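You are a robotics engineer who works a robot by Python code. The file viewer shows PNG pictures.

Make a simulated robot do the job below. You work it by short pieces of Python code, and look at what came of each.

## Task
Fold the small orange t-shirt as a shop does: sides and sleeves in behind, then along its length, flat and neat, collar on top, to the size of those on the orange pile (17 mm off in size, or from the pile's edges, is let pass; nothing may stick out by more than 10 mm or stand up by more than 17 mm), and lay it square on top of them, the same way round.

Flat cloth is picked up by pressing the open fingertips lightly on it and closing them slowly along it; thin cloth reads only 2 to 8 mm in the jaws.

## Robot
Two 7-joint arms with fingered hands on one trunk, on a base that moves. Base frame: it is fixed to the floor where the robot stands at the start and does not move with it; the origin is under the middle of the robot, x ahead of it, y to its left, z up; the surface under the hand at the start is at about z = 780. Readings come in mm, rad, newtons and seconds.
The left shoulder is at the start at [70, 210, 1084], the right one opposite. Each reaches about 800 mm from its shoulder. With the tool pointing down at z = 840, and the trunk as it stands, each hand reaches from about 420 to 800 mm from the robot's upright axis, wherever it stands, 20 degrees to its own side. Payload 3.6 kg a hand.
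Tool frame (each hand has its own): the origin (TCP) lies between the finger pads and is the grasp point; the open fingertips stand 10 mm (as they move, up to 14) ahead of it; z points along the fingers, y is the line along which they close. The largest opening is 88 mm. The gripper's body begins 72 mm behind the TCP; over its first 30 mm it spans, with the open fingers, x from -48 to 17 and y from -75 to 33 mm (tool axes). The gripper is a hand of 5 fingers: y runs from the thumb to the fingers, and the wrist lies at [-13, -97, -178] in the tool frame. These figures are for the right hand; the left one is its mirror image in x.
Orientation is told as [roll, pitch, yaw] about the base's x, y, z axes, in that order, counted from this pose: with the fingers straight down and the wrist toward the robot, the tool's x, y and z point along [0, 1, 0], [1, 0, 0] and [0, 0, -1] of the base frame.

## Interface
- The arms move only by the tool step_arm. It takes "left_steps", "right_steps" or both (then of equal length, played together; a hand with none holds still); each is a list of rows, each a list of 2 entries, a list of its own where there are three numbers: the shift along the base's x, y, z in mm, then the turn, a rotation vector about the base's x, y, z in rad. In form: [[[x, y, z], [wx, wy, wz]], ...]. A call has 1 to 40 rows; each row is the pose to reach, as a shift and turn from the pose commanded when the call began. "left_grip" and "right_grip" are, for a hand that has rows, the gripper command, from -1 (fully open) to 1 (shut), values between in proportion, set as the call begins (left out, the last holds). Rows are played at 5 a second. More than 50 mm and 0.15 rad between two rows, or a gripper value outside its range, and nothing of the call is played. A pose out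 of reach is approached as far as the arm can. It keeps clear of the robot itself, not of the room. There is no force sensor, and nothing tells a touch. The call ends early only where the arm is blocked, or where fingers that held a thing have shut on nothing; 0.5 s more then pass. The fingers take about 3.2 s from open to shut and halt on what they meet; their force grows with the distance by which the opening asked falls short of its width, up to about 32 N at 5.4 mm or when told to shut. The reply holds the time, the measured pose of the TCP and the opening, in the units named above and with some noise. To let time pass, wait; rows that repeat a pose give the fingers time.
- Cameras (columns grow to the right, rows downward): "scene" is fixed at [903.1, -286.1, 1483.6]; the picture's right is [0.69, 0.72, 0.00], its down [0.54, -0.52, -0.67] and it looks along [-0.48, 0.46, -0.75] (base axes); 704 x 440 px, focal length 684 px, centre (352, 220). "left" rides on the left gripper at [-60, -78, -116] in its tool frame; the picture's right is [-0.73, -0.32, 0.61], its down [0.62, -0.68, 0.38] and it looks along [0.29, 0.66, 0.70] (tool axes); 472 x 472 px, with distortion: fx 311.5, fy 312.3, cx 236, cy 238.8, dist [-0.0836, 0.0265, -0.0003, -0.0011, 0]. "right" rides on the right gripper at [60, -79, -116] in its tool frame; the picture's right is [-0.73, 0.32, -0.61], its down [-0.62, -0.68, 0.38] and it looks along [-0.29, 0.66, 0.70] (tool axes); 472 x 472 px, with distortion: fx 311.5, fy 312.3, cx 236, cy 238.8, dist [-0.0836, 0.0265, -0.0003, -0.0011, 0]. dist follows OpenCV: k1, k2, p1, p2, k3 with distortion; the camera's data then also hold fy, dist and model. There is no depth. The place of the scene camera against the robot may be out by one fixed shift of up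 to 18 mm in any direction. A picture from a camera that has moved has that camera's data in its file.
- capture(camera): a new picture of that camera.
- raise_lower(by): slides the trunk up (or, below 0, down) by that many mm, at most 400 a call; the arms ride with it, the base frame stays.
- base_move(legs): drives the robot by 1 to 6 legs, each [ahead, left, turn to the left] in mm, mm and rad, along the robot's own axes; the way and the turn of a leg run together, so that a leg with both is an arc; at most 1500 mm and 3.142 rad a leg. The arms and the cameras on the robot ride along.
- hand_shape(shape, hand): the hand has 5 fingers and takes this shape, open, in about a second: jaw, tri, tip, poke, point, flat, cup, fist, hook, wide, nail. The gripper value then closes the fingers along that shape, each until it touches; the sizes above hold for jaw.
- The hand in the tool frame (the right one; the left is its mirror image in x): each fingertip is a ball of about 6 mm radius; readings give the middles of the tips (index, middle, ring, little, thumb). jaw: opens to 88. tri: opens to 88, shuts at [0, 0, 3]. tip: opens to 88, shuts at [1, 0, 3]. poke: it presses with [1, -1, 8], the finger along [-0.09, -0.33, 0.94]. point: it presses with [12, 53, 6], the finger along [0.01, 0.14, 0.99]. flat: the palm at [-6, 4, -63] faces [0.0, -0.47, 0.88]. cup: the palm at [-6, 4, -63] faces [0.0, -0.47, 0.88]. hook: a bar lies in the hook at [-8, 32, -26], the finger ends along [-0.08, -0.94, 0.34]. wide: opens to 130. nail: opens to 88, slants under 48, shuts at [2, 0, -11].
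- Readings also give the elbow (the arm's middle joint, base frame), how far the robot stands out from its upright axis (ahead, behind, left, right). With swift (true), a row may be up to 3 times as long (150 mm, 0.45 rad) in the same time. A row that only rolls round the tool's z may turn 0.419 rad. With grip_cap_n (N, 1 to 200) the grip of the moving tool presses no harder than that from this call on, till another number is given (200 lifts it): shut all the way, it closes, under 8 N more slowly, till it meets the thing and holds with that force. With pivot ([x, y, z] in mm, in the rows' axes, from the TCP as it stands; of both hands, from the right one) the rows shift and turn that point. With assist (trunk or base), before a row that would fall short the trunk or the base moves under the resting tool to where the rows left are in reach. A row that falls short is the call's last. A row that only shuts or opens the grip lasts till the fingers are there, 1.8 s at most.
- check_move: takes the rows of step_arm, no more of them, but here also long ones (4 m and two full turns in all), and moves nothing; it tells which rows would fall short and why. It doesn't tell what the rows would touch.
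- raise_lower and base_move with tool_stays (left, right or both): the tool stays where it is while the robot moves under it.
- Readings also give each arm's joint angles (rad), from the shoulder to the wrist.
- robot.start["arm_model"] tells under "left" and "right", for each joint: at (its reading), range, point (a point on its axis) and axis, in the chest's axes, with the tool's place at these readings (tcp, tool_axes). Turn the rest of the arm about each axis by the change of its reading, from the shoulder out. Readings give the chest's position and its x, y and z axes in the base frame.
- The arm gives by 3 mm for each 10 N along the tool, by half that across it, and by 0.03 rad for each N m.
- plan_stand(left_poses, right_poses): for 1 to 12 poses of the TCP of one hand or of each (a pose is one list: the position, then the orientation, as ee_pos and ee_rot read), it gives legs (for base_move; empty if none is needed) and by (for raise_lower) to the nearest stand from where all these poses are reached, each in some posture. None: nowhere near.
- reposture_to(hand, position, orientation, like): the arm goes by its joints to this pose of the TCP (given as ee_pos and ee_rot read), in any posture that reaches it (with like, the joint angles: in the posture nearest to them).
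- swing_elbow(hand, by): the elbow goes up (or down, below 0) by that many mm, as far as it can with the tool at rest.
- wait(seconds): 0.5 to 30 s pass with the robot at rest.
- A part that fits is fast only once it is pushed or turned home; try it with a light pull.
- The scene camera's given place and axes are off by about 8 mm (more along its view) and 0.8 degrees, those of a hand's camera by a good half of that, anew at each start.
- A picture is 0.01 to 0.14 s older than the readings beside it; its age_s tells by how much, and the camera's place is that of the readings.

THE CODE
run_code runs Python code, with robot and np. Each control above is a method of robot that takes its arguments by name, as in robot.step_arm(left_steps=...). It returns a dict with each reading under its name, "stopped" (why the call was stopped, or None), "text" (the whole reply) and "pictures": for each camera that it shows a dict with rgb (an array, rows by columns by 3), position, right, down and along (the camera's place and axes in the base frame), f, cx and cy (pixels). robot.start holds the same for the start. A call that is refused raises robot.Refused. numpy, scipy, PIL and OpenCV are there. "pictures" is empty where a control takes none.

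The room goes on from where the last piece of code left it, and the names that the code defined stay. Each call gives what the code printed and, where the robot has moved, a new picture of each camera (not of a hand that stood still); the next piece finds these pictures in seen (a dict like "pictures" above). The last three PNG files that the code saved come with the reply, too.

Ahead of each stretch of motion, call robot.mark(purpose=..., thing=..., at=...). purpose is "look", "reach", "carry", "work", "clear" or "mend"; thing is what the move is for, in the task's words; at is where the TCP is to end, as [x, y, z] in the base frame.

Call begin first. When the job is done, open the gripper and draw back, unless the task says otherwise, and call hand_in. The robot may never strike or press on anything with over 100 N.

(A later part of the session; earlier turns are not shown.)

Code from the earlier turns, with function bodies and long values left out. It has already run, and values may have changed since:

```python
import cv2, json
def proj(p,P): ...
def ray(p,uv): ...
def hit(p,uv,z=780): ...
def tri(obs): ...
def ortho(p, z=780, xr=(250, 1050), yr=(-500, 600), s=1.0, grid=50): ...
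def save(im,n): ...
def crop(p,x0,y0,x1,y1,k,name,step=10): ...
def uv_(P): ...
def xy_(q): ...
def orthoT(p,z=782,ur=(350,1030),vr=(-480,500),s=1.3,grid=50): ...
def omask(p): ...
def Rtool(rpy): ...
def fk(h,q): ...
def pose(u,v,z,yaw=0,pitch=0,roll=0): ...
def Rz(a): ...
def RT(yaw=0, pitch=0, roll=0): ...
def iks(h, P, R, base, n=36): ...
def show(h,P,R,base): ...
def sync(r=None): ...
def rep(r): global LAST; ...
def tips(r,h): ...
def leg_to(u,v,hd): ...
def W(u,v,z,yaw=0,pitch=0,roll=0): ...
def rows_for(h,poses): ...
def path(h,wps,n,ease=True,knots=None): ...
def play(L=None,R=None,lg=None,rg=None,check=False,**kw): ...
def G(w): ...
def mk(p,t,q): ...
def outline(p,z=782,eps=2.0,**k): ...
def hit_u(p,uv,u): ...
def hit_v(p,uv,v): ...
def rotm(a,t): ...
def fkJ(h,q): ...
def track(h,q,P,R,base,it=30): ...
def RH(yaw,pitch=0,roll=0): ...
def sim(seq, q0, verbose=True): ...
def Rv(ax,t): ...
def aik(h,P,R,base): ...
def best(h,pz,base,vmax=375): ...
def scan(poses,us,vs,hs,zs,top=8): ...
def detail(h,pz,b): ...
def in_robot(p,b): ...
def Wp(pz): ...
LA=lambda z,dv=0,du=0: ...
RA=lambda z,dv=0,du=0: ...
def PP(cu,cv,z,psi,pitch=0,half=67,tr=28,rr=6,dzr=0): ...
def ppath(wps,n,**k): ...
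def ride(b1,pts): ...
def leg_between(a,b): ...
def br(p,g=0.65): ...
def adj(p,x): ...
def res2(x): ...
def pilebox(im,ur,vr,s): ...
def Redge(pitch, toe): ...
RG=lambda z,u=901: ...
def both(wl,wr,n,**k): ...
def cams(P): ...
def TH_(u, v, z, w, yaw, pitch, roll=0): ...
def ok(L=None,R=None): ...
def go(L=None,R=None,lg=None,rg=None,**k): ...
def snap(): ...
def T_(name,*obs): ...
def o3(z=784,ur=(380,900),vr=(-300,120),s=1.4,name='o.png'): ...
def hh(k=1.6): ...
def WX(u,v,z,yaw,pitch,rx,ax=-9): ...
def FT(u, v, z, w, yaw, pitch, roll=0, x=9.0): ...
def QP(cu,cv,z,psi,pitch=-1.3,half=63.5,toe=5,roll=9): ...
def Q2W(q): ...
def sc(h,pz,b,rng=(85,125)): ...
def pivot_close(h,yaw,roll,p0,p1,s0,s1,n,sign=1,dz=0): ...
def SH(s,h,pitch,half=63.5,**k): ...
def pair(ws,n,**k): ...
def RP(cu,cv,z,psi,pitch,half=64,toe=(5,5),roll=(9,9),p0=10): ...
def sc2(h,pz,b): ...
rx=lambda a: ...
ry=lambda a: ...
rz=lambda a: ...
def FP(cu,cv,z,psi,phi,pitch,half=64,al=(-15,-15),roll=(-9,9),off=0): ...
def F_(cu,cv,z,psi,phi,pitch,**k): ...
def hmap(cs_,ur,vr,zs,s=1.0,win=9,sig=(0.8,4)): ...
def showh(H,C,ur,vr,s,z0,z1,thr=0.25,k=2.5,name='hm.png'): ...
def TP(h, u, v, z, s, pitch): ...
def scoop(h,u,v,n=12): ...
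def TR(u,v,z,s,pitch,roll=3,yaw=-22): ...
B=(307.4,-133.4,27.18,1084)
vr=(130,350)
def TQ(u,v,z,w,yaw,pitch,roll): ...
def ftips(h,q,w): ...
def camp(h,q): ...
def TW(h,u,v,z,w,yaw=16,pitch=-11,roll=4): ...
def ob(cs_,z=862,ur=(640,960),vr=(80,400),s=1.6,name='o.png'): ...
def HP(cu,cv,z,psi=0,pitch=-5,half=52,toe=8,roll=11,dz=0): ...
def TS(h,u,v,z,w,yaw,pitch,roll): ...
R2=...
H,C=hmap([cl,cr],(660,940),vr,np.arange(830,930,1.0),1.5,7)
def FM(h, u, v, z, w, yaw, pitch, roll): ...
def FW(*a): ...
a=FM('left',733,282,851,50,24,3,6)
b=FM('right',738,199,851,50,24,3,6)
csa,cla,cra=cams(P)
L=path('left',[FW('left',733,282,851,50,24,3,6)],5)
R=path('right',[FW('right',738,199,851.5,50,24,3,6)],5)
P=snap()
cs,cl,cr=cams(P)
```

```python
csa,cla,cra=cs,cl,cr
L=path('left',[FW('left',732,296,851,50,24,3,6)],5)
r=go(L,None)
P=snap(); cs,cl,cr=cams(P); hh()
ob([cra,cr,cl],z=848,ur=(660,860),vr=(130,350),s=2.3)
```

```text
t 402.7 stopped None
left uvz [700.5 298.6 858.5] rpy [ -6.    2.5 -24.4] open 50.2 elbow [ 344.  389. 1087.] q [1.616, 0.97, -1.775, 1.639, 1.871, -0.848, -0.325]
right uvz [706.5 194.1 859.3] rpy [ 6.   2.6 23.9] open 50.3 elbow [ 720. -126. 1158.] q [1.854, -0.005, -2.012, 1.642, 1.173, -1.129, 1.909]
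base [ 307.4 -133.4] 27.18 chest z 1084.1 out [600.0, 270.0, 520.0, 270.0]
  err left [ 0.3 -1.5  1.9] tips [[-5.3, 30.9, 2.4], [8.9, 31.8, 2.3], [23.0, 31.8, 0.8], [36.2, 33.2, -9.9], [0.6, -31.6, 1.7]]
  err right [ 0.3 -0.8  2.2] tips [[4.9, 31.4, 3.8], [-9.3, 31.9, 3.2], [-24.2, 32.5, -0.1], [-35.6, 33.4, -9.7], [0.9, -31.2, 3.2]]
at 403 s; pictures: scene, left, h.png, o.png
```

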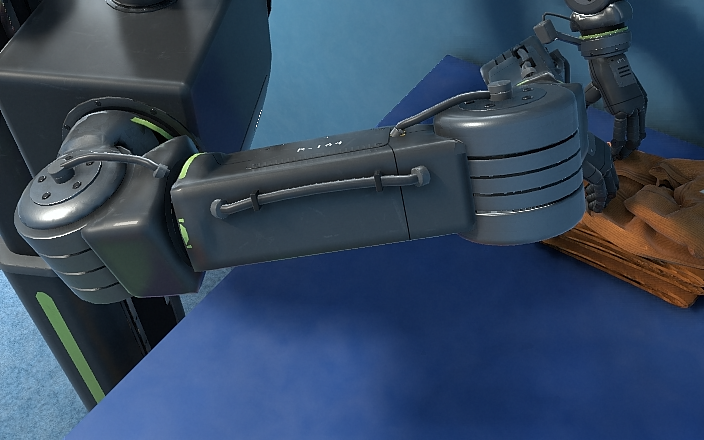

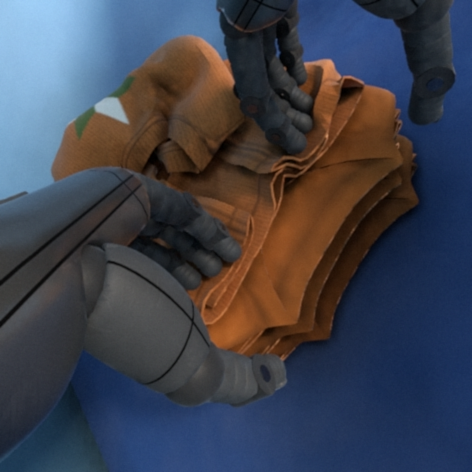

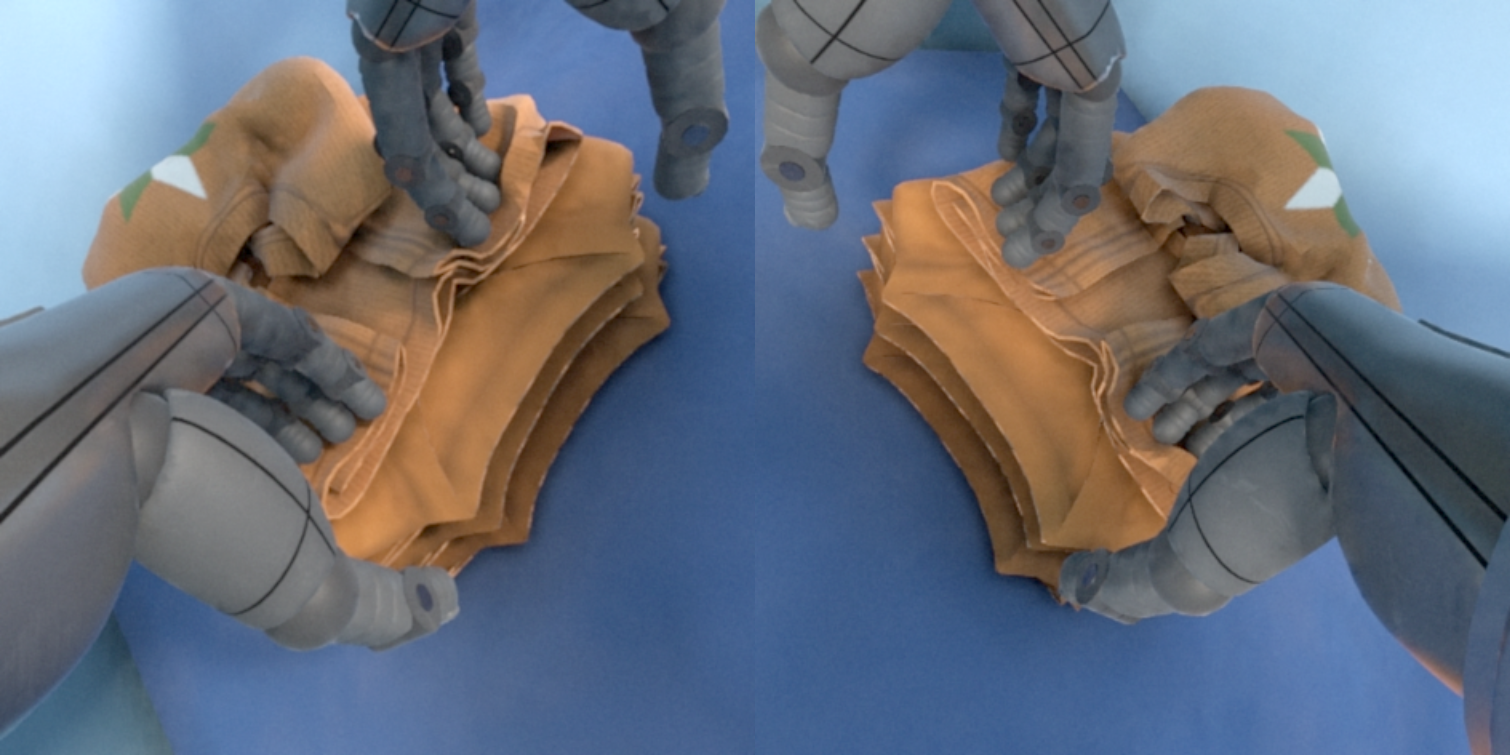

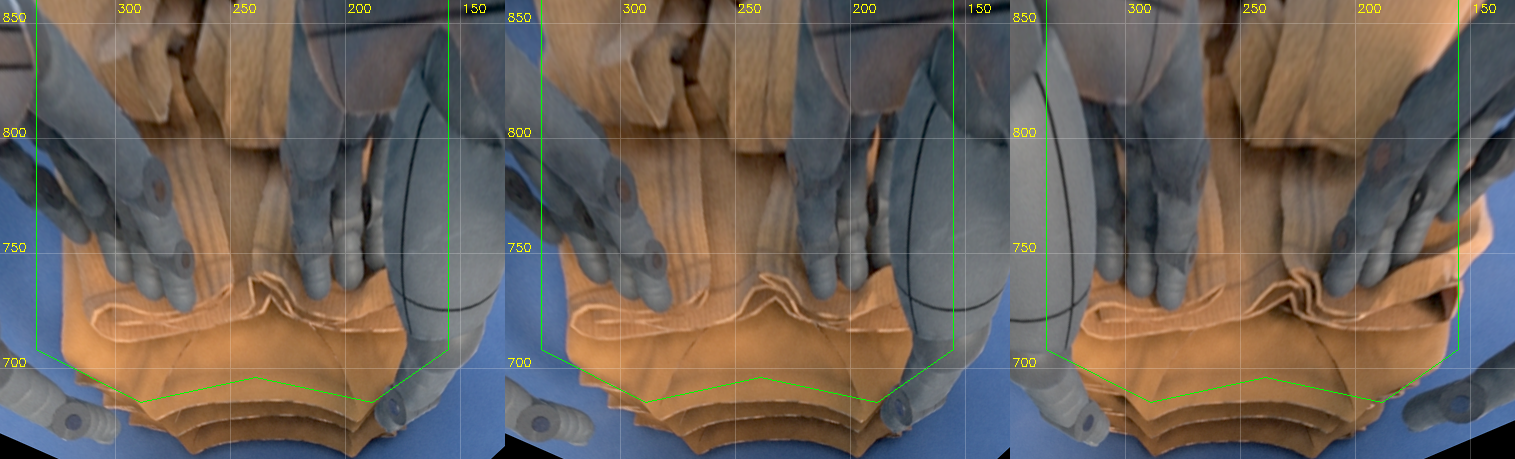

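```python
def FS(lu,lv,lz,ru,rv,rz,pt=9,toe=24,ro=6,w=50): return [FW('left',lu,lv,lz,w,toe,pt,ro),FW('right',ru,rv,rz,w,toe,pt,ro)]
a=FM('left',805,289,861,50,24,9,6); b=FM('right',793,217,861,50,24,9,6)
print(camp('left',a).round(0),camp('right',b).round(0)); print(ftips('left',a,50).round(0).tolist()); print(ftips('right',b,50).round(0).tolist()); detail('left',a,B); detail('right',b,B)
mk('reach','shoulders of the small orange t-shirt',tuple(a[0]))
L,R=pair([FS(734,299,880,739,199,880,pt=4),FS(775,294,902,770,209,905,pt=8),FS(805,289,893,793,217,896)],11)
r=go(L,R)
P=snap(); cs,cl,cr=cams(P); hh()
ob([cl,cr],z=872,ur=(660,900),vr=(130,350),s=2.6)
```

```text
[ 701.  273. 1002.] [ 689.  233. 1002.]
[[799.0, 276.0, 862.0], [805.0, 289.0, 861.0], [811.0, 301.0, 863.0], [819.0, 313.0, 871.0], [745.0, 305.0, 873.0]]
[[787.0, 230.0, 862.0], [793.0, 217.0, 861.0], [799.0, 205.0, 863.0], [807.0, 193.0, 871.0], [733.0, 201.0, 873.0]]
   left d=524 best 0.50@110 ok (np.int64(70), np.int64(130)) m110 0.50 q110 [ 1.8  0.6 -2.   1.2  2.1 -0.9 -0.4] elbow v max 347 @110 340
   right d=511 best 0.37@120 ok (np.int64(95), np.int64(150)) m110 0.28 q110 [ 1.7  0.  -1.9  1.3  1.3 -1.1  1.5] 
t 405.5 stopped None
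left uvz [774.  292.8 901.7] rpy [ -6.    9.1 -24.1] open 49.1 elbow [ 429.  354. 1111.] q [1.696, 0.665, -1.759, 1.276, 1.946, -1.056, -0.326]
right uvz [762.2 212.8 904.4] rpy [ 5.9  9.  23.9] open 50.8 elbow [ 723. -131. 1158.] q [1.847, 0.017, -1.911, 1.354, 1.424, -1.136, 1.51]
base [ 307.4 -133.4] 27.18 chest z 1083.9 out [670.0, 270.0, 450.0, 270.0]
  err left [ 0.2 -0.  -0.1] tips [[-5.3, 29.4, 2.3], [9.2, 30.3, 3.8], [23.0, 31.6, 1.7], [36.2, 33.2, -9.9], [0.6, -31.6, 1.7]]
  err right [ 0.3 -0.3 -0.4] tips [[4.9, 31.4, 3.8], [-9.3, 31.9, 3.2], [-24.6, 31.3, 1.0], [-35.6, 33.4, -9.7], [0.9, -31.2, 3.2]]
at 406 s; pictures: scene, right, left, h.png, o.png
```

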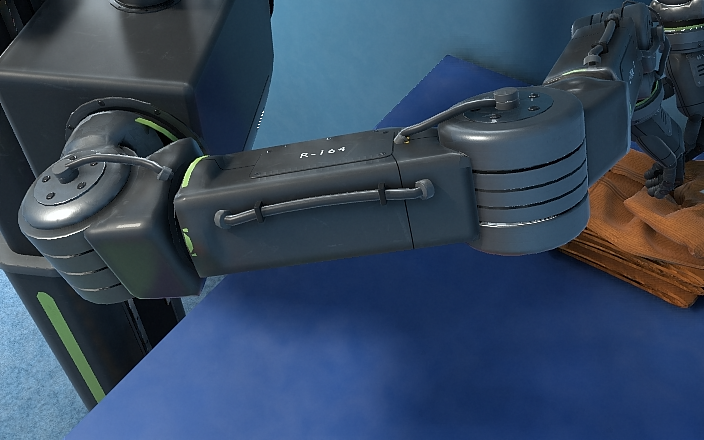

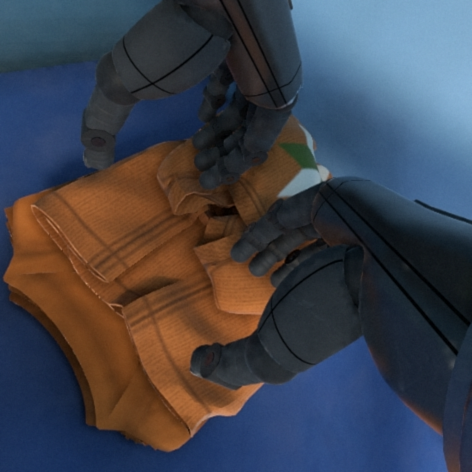

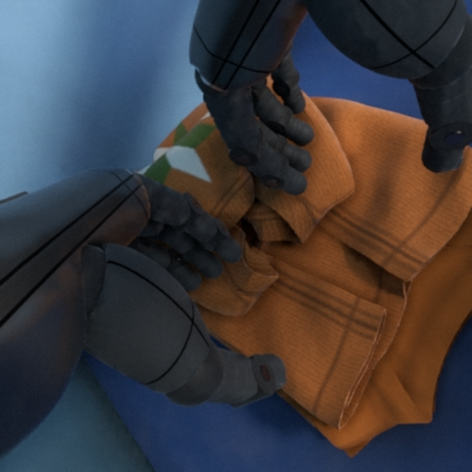

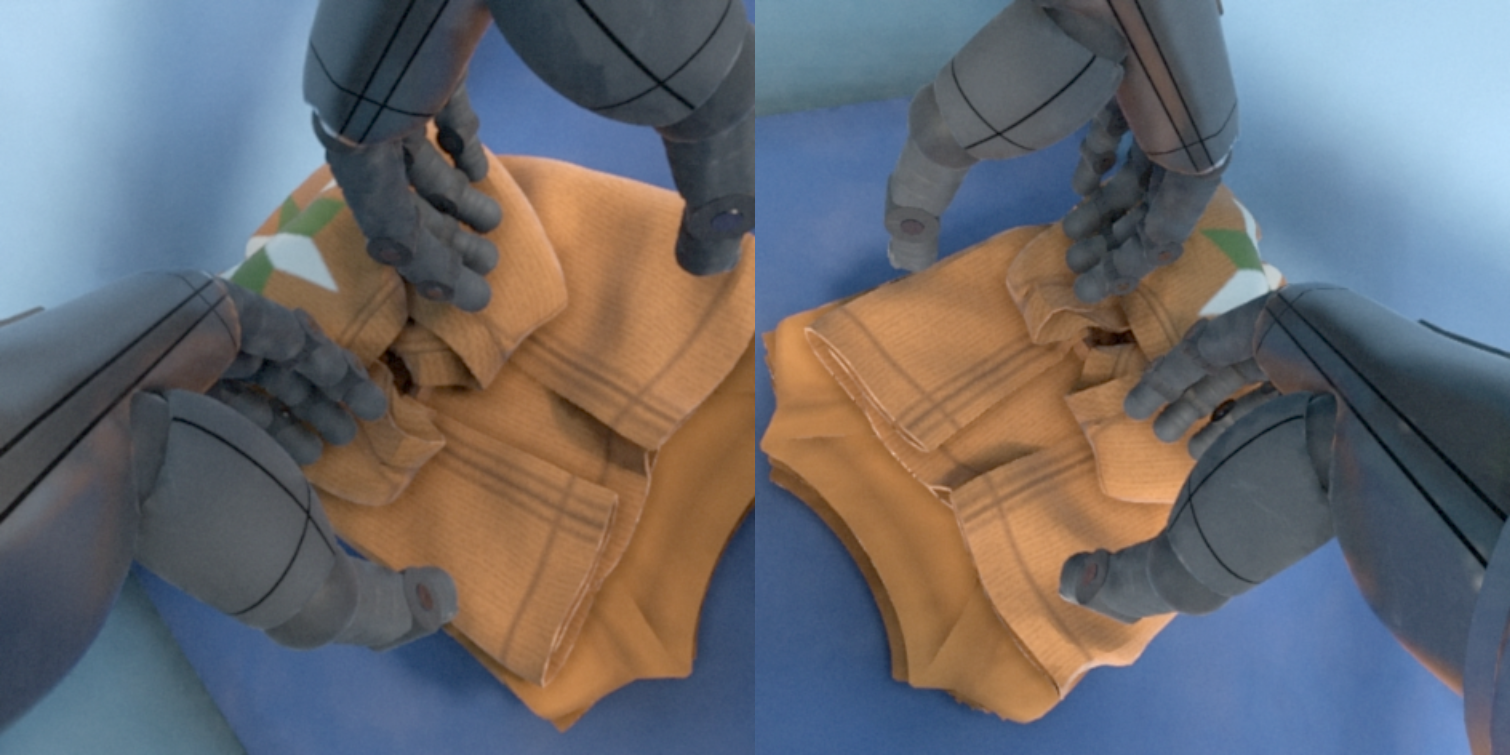

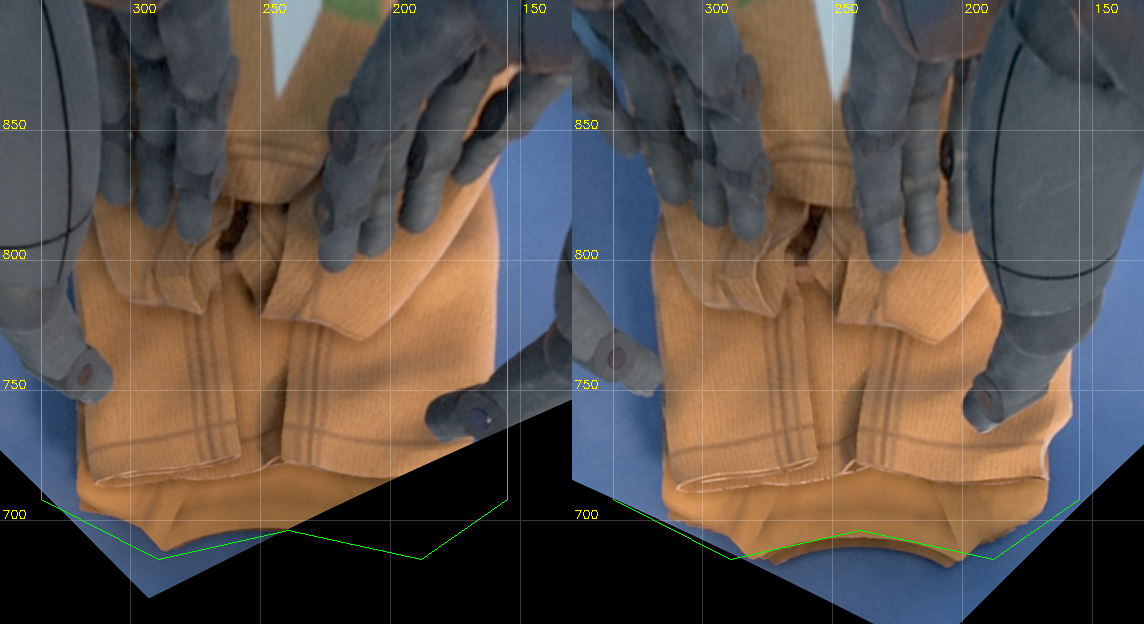

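```python
P=snap(); cs,cl,cr=cams(P)
```

```text
at 406 s; pictures: none, as the robot has not moved
```

```python
hh()
print(cs['rgb'].shape)
save(cv2.resize(br(cs)['rgb'],None,fx=2,fy=2),'s.png')
```

```text
(440, 704, 3)
at 406 s; pictures: h.png, s.png
```

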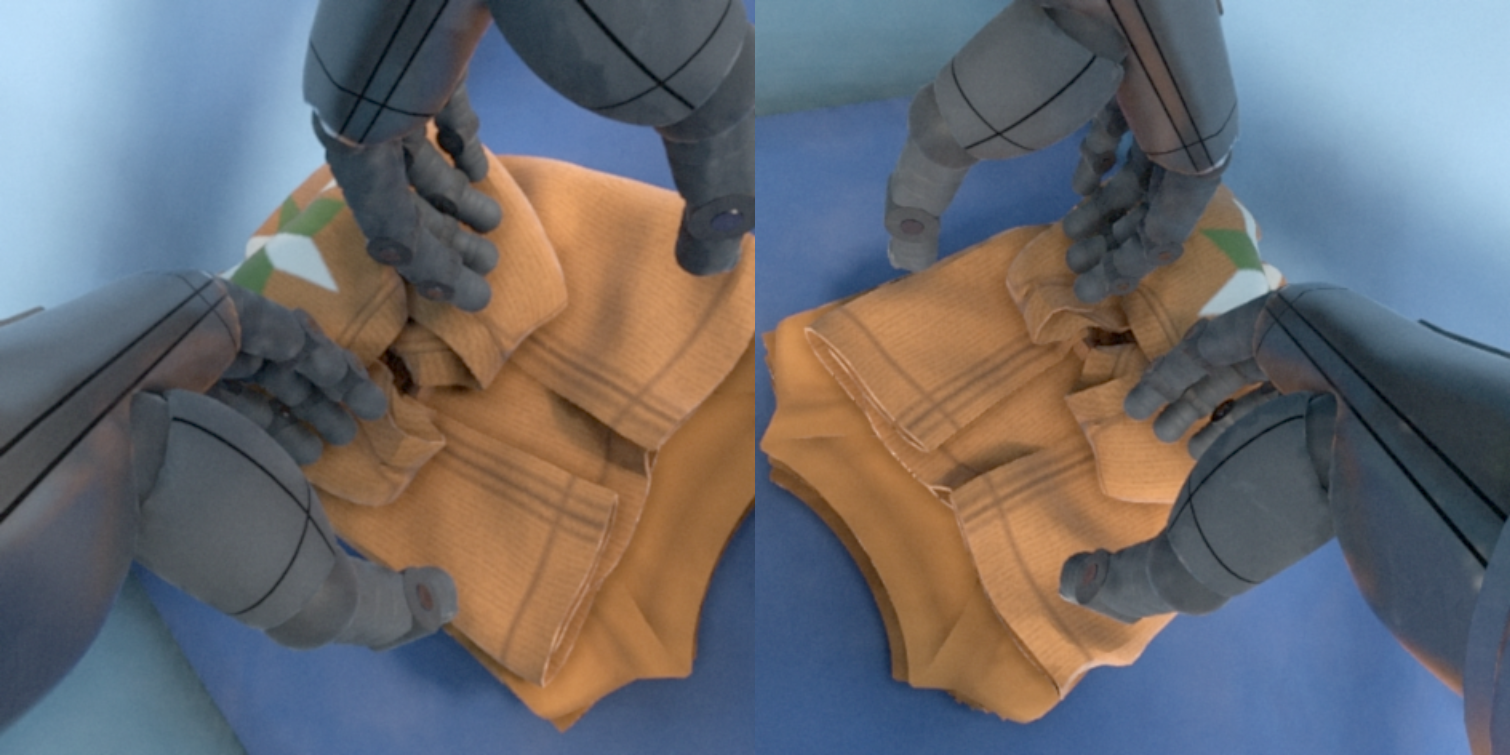

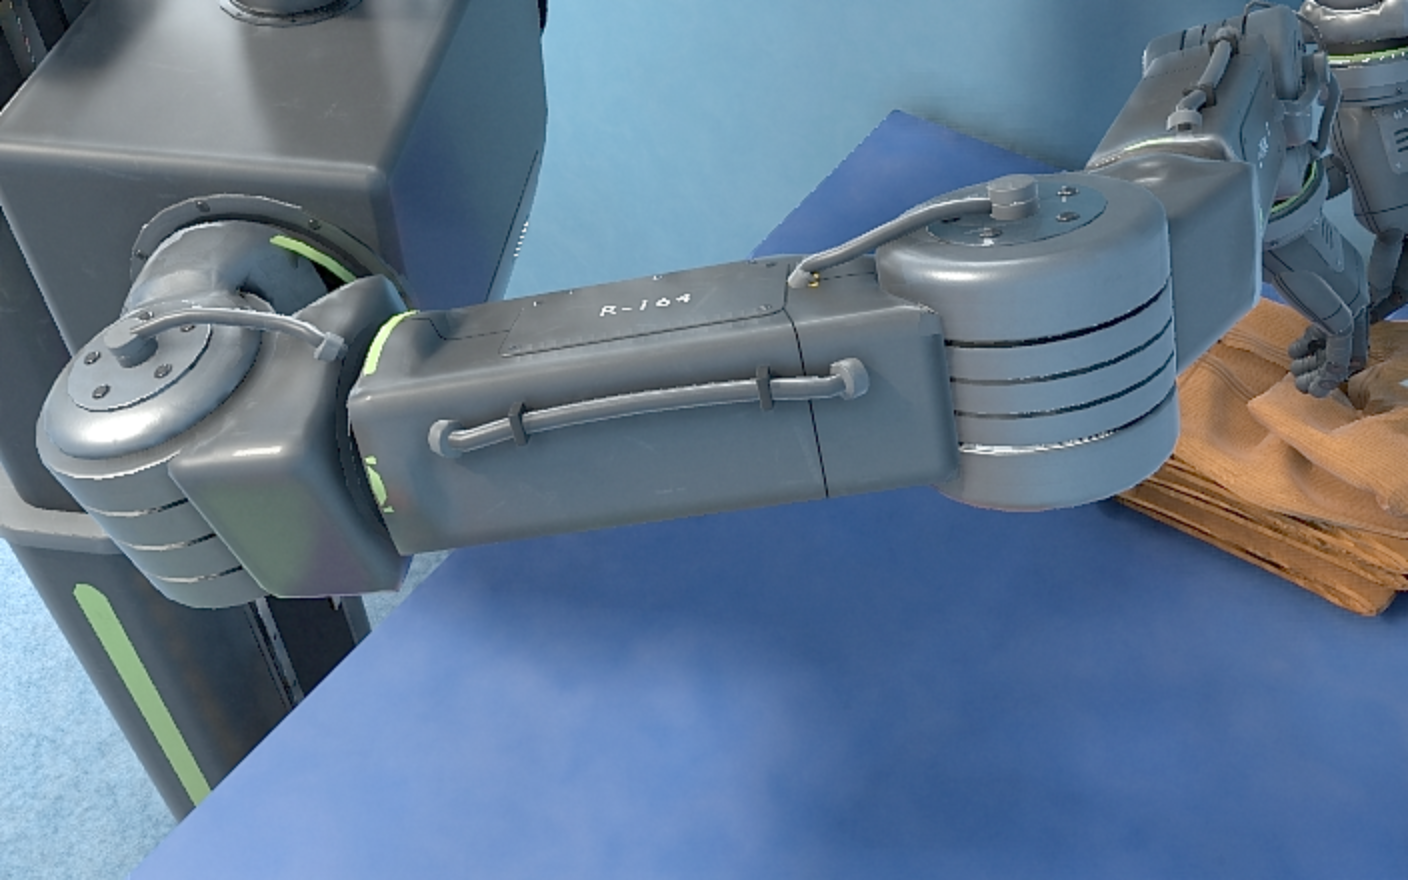

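```python
mk('mend','small orange t-shirt',(750,240,870))
L,R=pair([FS(804,289,872,792,217,873),FS(799,290,862.5,788,215,862.5),FS(783,292,862,774,209,862)],9)
r=go(L,R)
P=snap(); cs,cl,cr=cams(P); hh(); crop(br(cs),560,90,704,330,4,'s.png')
for h in ('left','right'): print(tips(r,h).round(0))
```

```text
t 407.9 stopped None
left uvz [752.1 295.9 870.7] rpy [ -5.9   9.1 -24.1] open 49.3 elbow [ 410.  365. 1103.] q [1.676, 0.737, -1.813, 1.381, 1.925, -0.974, -0.318]
right uvz [743.1 205.1 870.6] rpy [ 5.9  8.9 23.9] open 50.8 elbow [ 725. -130. 1148.] q [1.815, 0.019, -1.957, 1.443, 1.349, -1.105, 1.63]
base [ 307.4 -133.4] 27.18 chest z 1084.1 out [650.0, 270.0, 470.0, 270.0]
  err left [ 0.2  0.  -0.1] tips [[-5.3, 29.4, 2.3], [9.2, 30.3, 3.8], [23.0, 31.6, 1.7], [36.2, 33.2, -9.9], [0.6, -31.6, 1.7]]
  err right [ 0.3 -0.  -0.2] tips [[4.9, 31.4, 3.8], [-9.3, 31.9, 3.2], [-23.8, 32.1, 0.0], [-35.6, 33.4, -9.7], [0.9, -31.2, 3.2]]
[[776. 279. 864.]
 [782. 292. 861.]
 [789. 304. 862.]
 [798. 316. 871.]
 [724. 309. 874.]]
[[769. 222. 863.]
 [775. 209. 862.]
 [781. 196. 863.]
 [789. 186. 871.]
 [714. 194. 872.]]
at 408 s; pictures: scene, right, left, h.png, s.png
```

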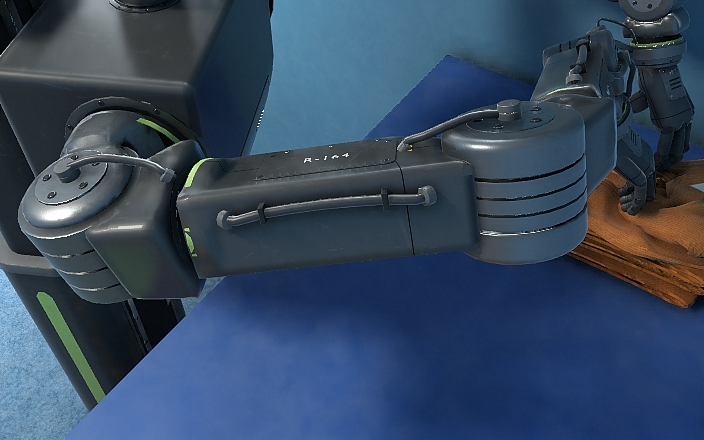

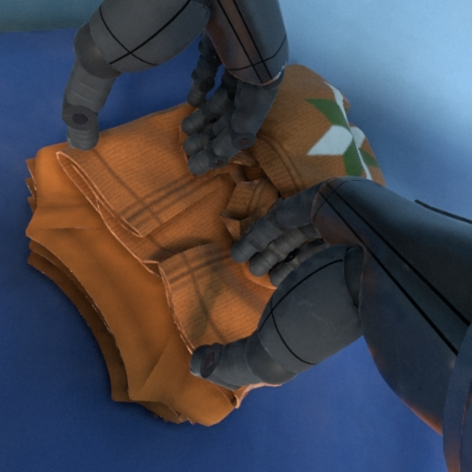

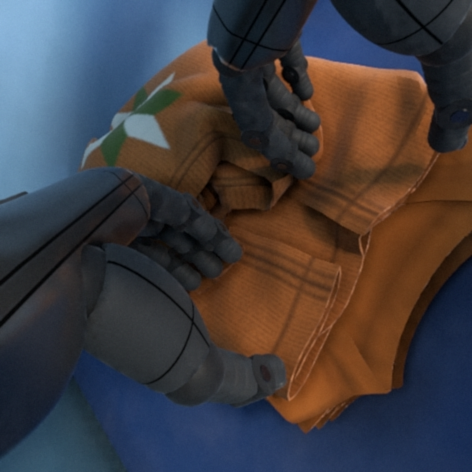

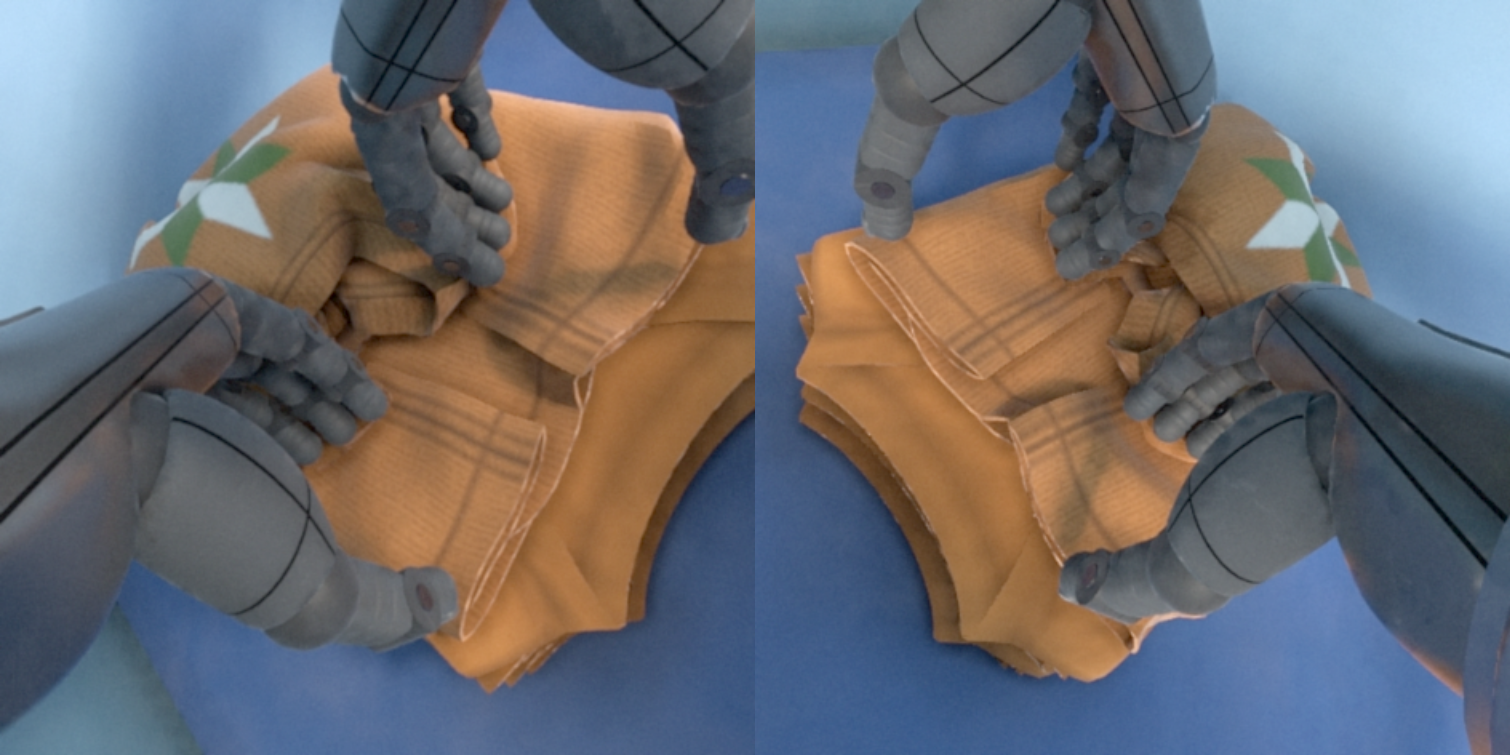

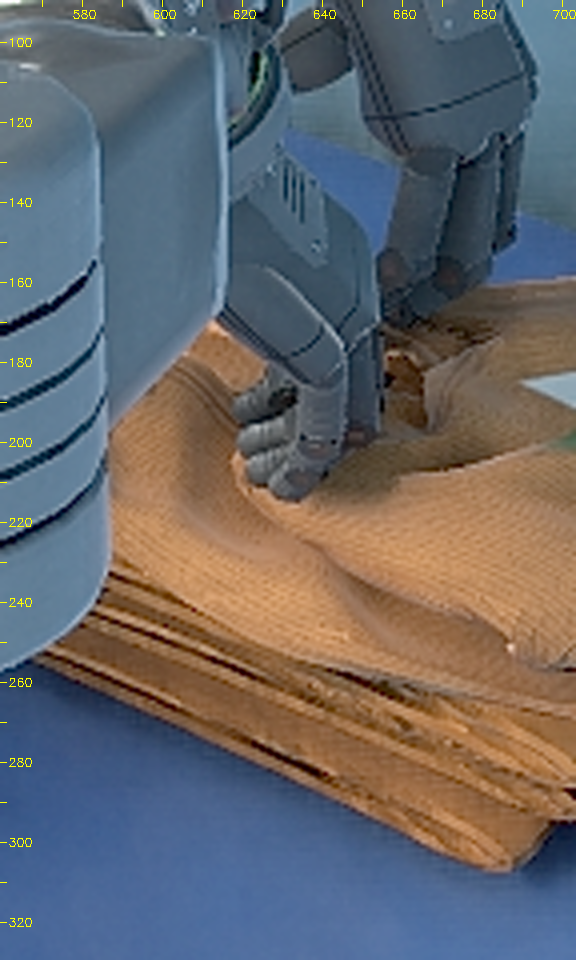

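```python
crop(br(cl),60,40,340,300,4,'a.png'); crop(br(cr),160,60,400,320,4,'b.png')
ur=(680,940); vr=(130,350)
H,C=hmap([cl,cr],ur,vr,np.arange(830,915,1.),1.5,7); showh(H,C,ur,vr,1.5,835,905)
```

```text
at 408 s; pictures: a.png, b.png, hm.png
```

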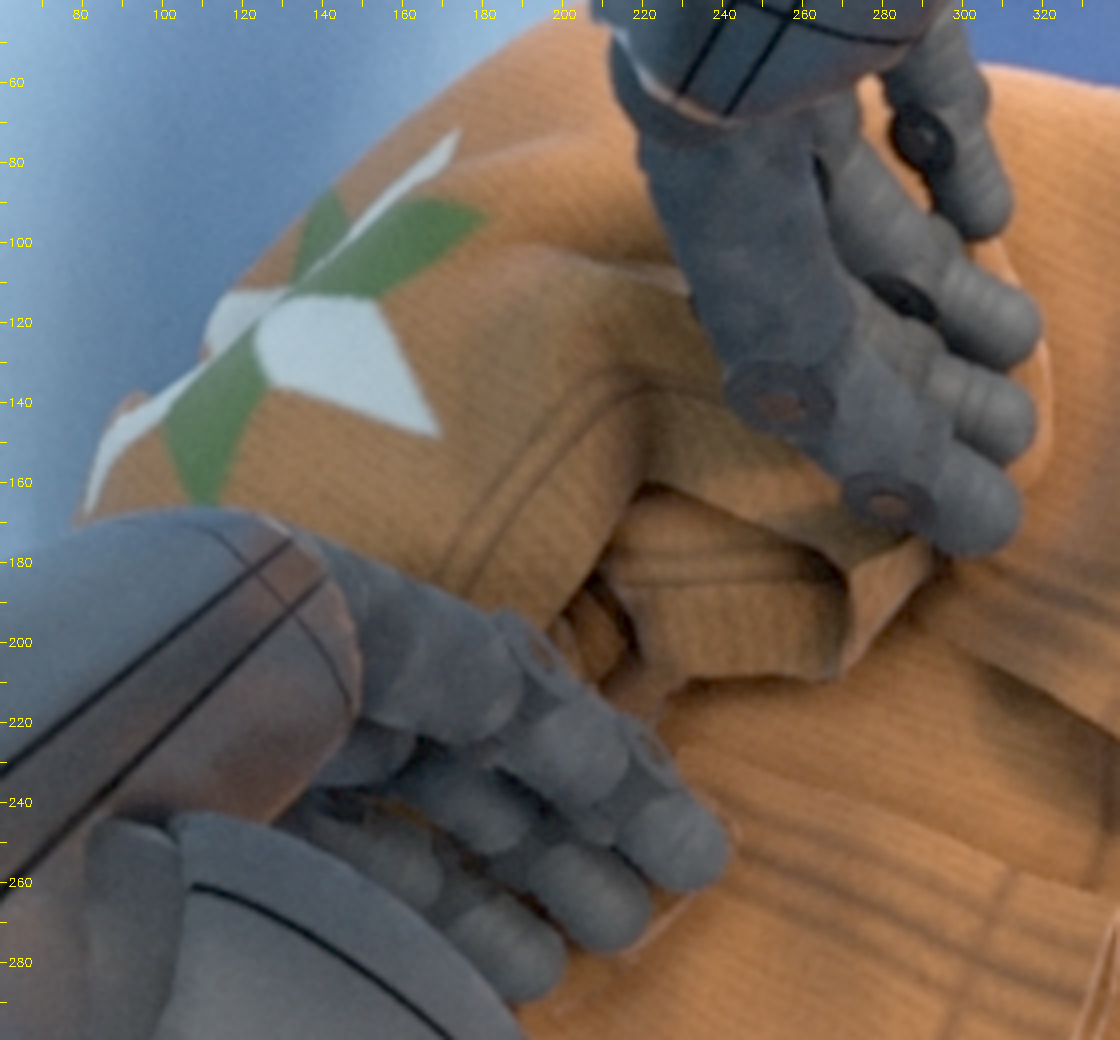

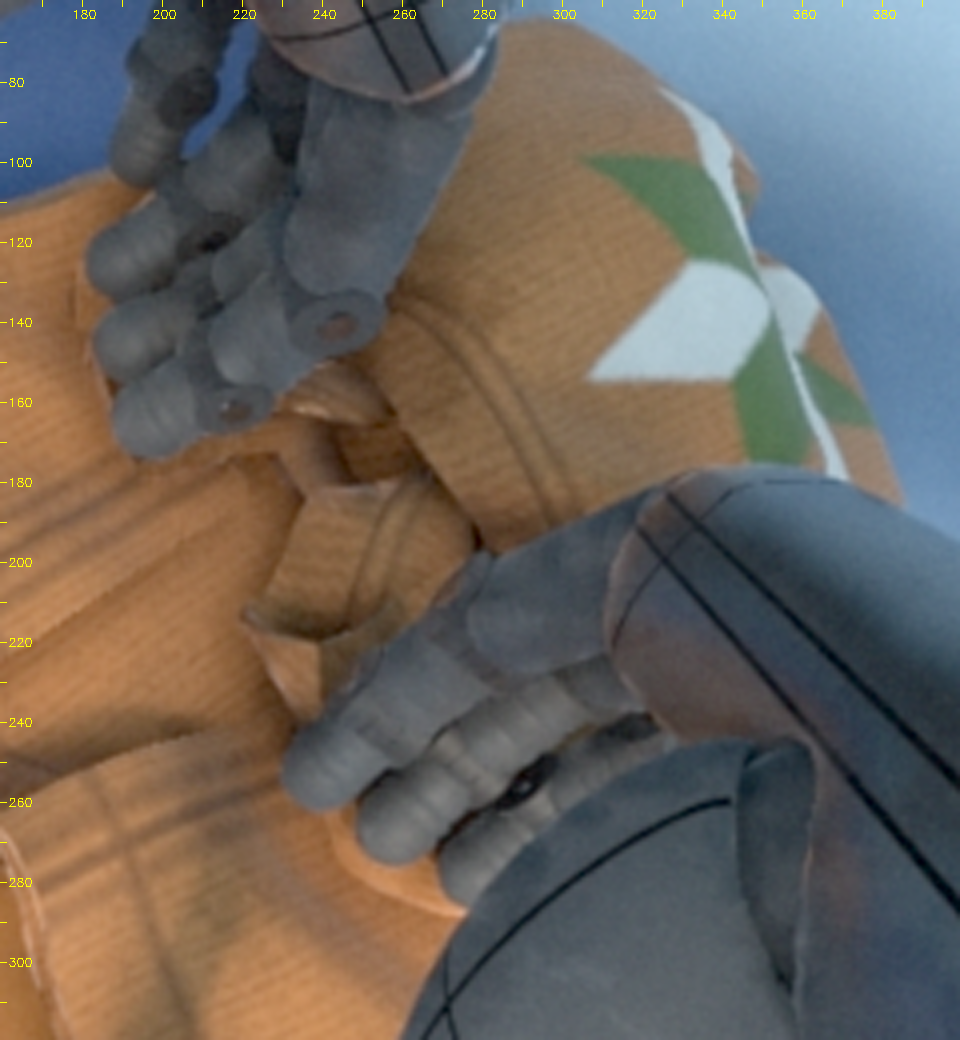

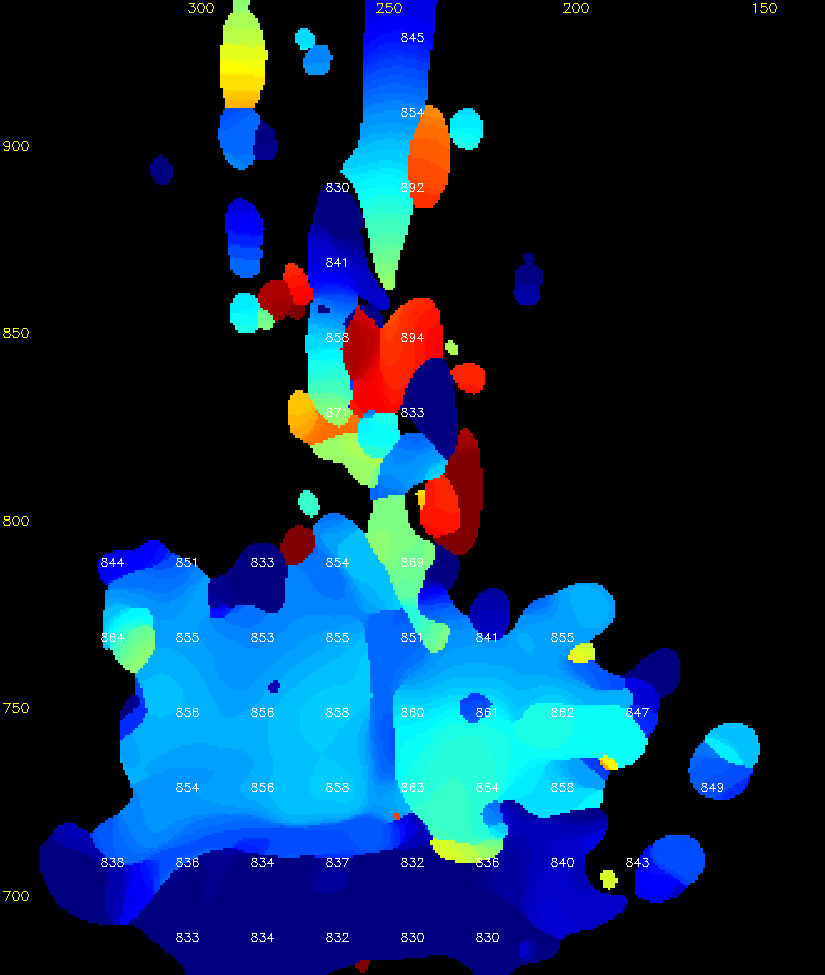

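```python
T_('star',(cl,(125,119)),(cr,(353,136)))
T_('petal',(cl,(169,148)),(cr,(307,154)))
T_('rtip',(cl,(269,208)),(cr,(221,213)))
T_('backneck',(cl,(229,211)),(cr,(237,182)))
T_('hem Rflap',(cl,(367,234)),(cr,(159,264)))
T_('hem Lflap',(cl,(340,268)),(cr,(141,235)))
T_('hem Lcorner',(cl,(289,399)),(cr,(58,153)))
for n,c,p in (('Rsh',cl,(322,140)),('Rsh2',cr,(245,275)),('Rsh3',cr,(270,287)),('Lsh',cr,(179,130)),('Lsh2',cl,(243,247)),('Lsh3',cl,(215,279))):
    print(n,uv_(hit(c,p,858)).round(0))
```

```text
star [883.5 245.1 894.6] [[0.9, 0.6], [0.8, -0.6]]
petal [831.9 249.2 890.7] [[1.0, 0.7], [0.9, -0.6]]
rtip [775.4 247.7 858. ] [[0.4, 0.4], [0.4, -0.2]]
backneck [797.5 259.8 859.2] [[-0.6, -0.5], [-0.7, 0.3]]
hem Rflap [721.8 239.7 866.9] [[-0.8, -0.8], [-1.0, 0.3]]
hem Lflap [725.3 257.2 860.3] [[0.0, 0.0], [0.0, 0.0]]
hem Lcorner [715.9 320.  847. ] [[-0.4, -0.6], [-0.7, 0.1]]
Rsh [[771. 201. 858.]]
Rsh2 [[765. 210. 858.]]
Rsh3 [[775. 195. 858.]]
Lsh [[784. 306. 858.]]
Lsh2 [[776. 273. 858.]]
Lsh3 [[780. 296. 858.]]
at 408 s; pictures: none, as the robot has not moved
```

```python
mk('mend','small orange t-shirt',(768,248,900))
L,R=pair([FS(784,292,880,775,209,880),FS(800,293,895,790,211,897)],6)
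r=go(L,R)
P=snap(); cs,cl,cr=cams(P); hh(); crop(br(cs),560,90,704,330,4,'s.png')
```

```text
t 409.6 stopped None
left uvz [769.1 296.9 903.4] rpy [ -6.    9.1 -24.1] open 49.3 elbow [ 425.  357. 1114.] q [1.707, 0.682, -1.77, 1.29, 1.955, -1.056, -0.333]
right uvz [759.4 207.1 905.3] rpy [ 5.9  8.9 24. ] open 50.8 elbow [ 726. -137. 1160.] q [1.85, 0.038, -1.906, 1.393, 1.41, -1.143, 1.531]
base [ 307.4 -133.4] 27.18 chest z 1084.1 out [670.0, 270.0, 450.0, 270.0]
  err left [ 0.2  0.  -0.4] tips [[-5.3, 29.4, 2.3], [9.2, 30.3, 3.8], [23.0, 31.6, 1.7], [36.2, 33.2, -9.9], [0.6, -31.6, 1.7]]
  err right [ 0.6 -0.1 -0.5] tips [[4.9, 31.4, 3.8], [-9.3, 31.9, 3.2], [-23.8, 32.1, 0.0], [-35.6, 33.4, -9.7], [0.9, -31.2, 3.2]]
at 410 s; pictures: scene, right, left, h.png, s.png
```

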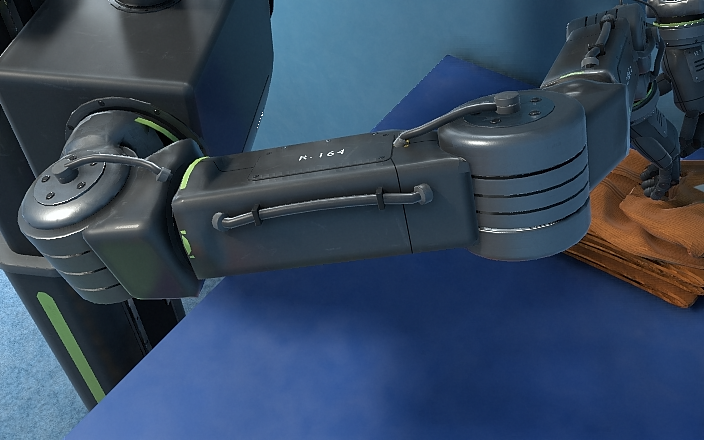

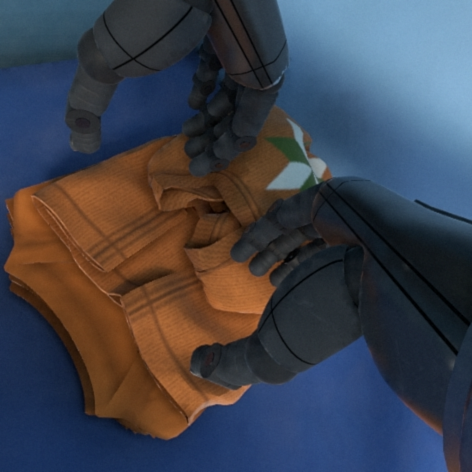

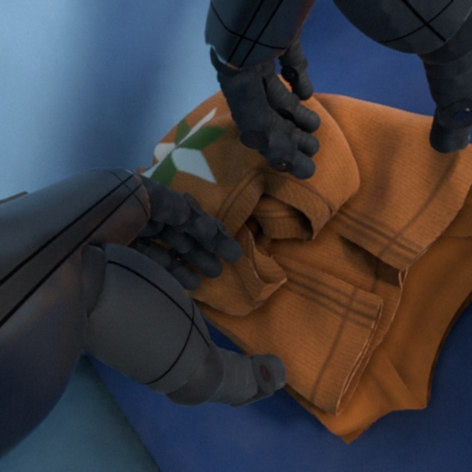

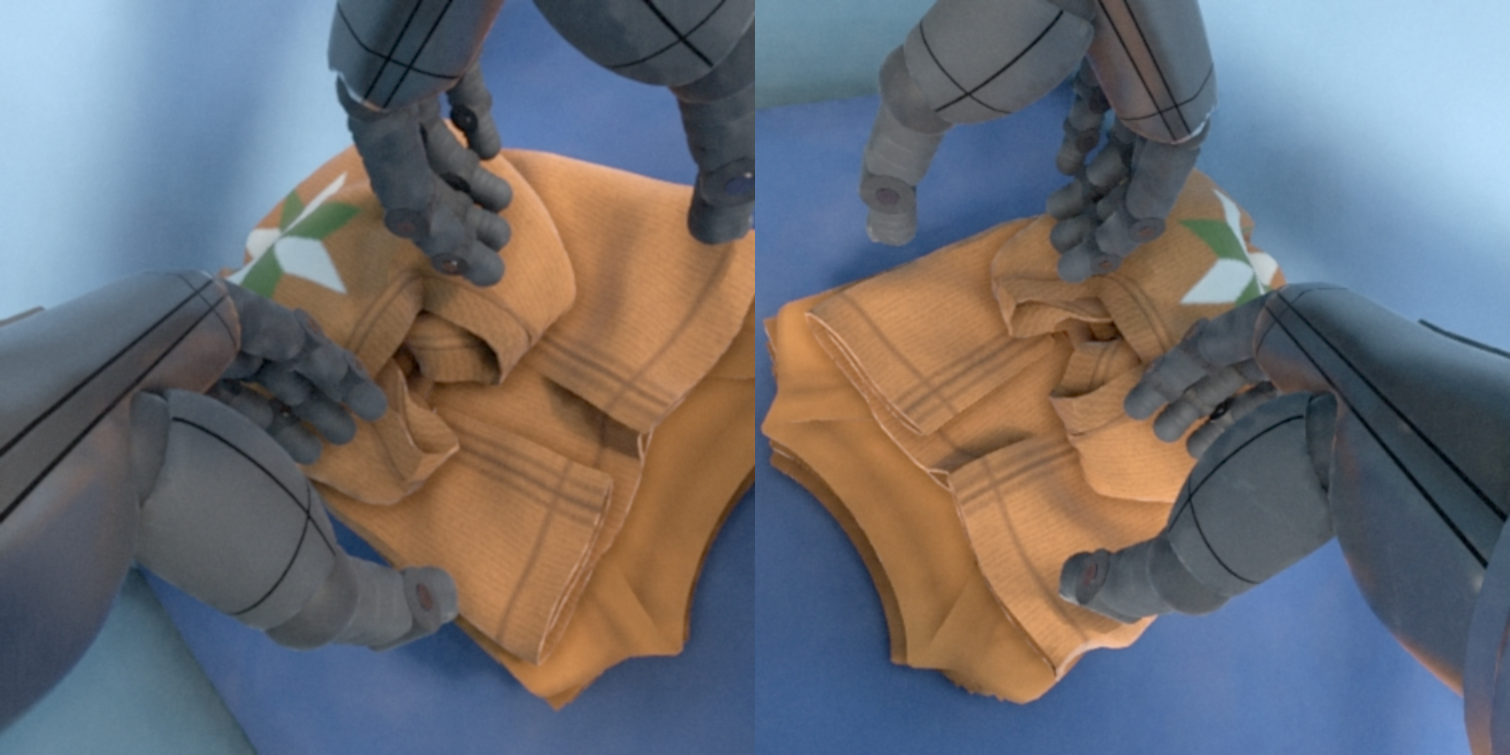

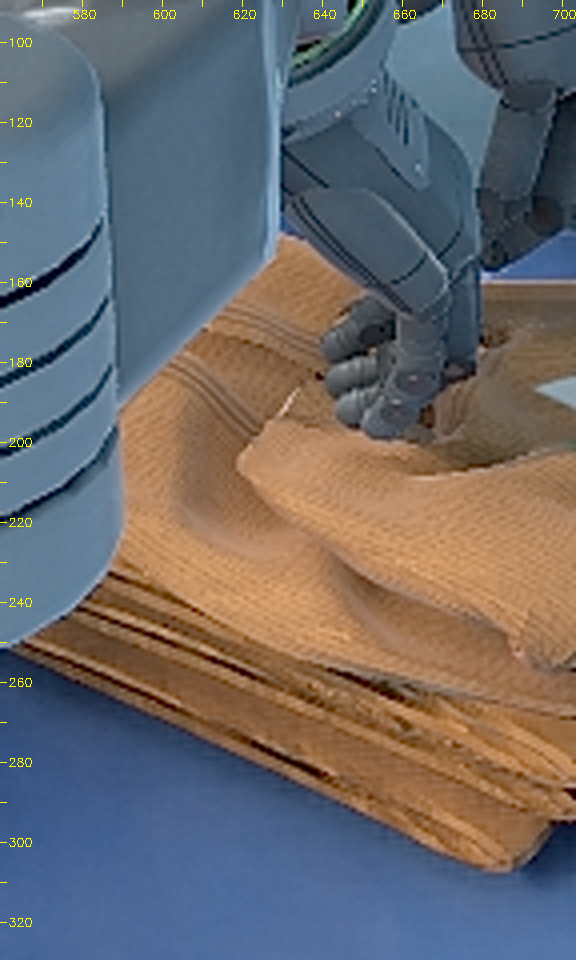

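```python
crop(br(cl),180,110,390,340,5,'a.png'); crop(br(cr),130,110,330,340,5,'b.png')
ur=(700,880); vr=(160,340)
H,C=hmap([cl,cr],ur,vr,np.arange(835,905,1.),2,6); showh(H,C,ur,vr,2,835,905)
```

```text
at 410 s; pictures: a.png, b.png, hm.png
```

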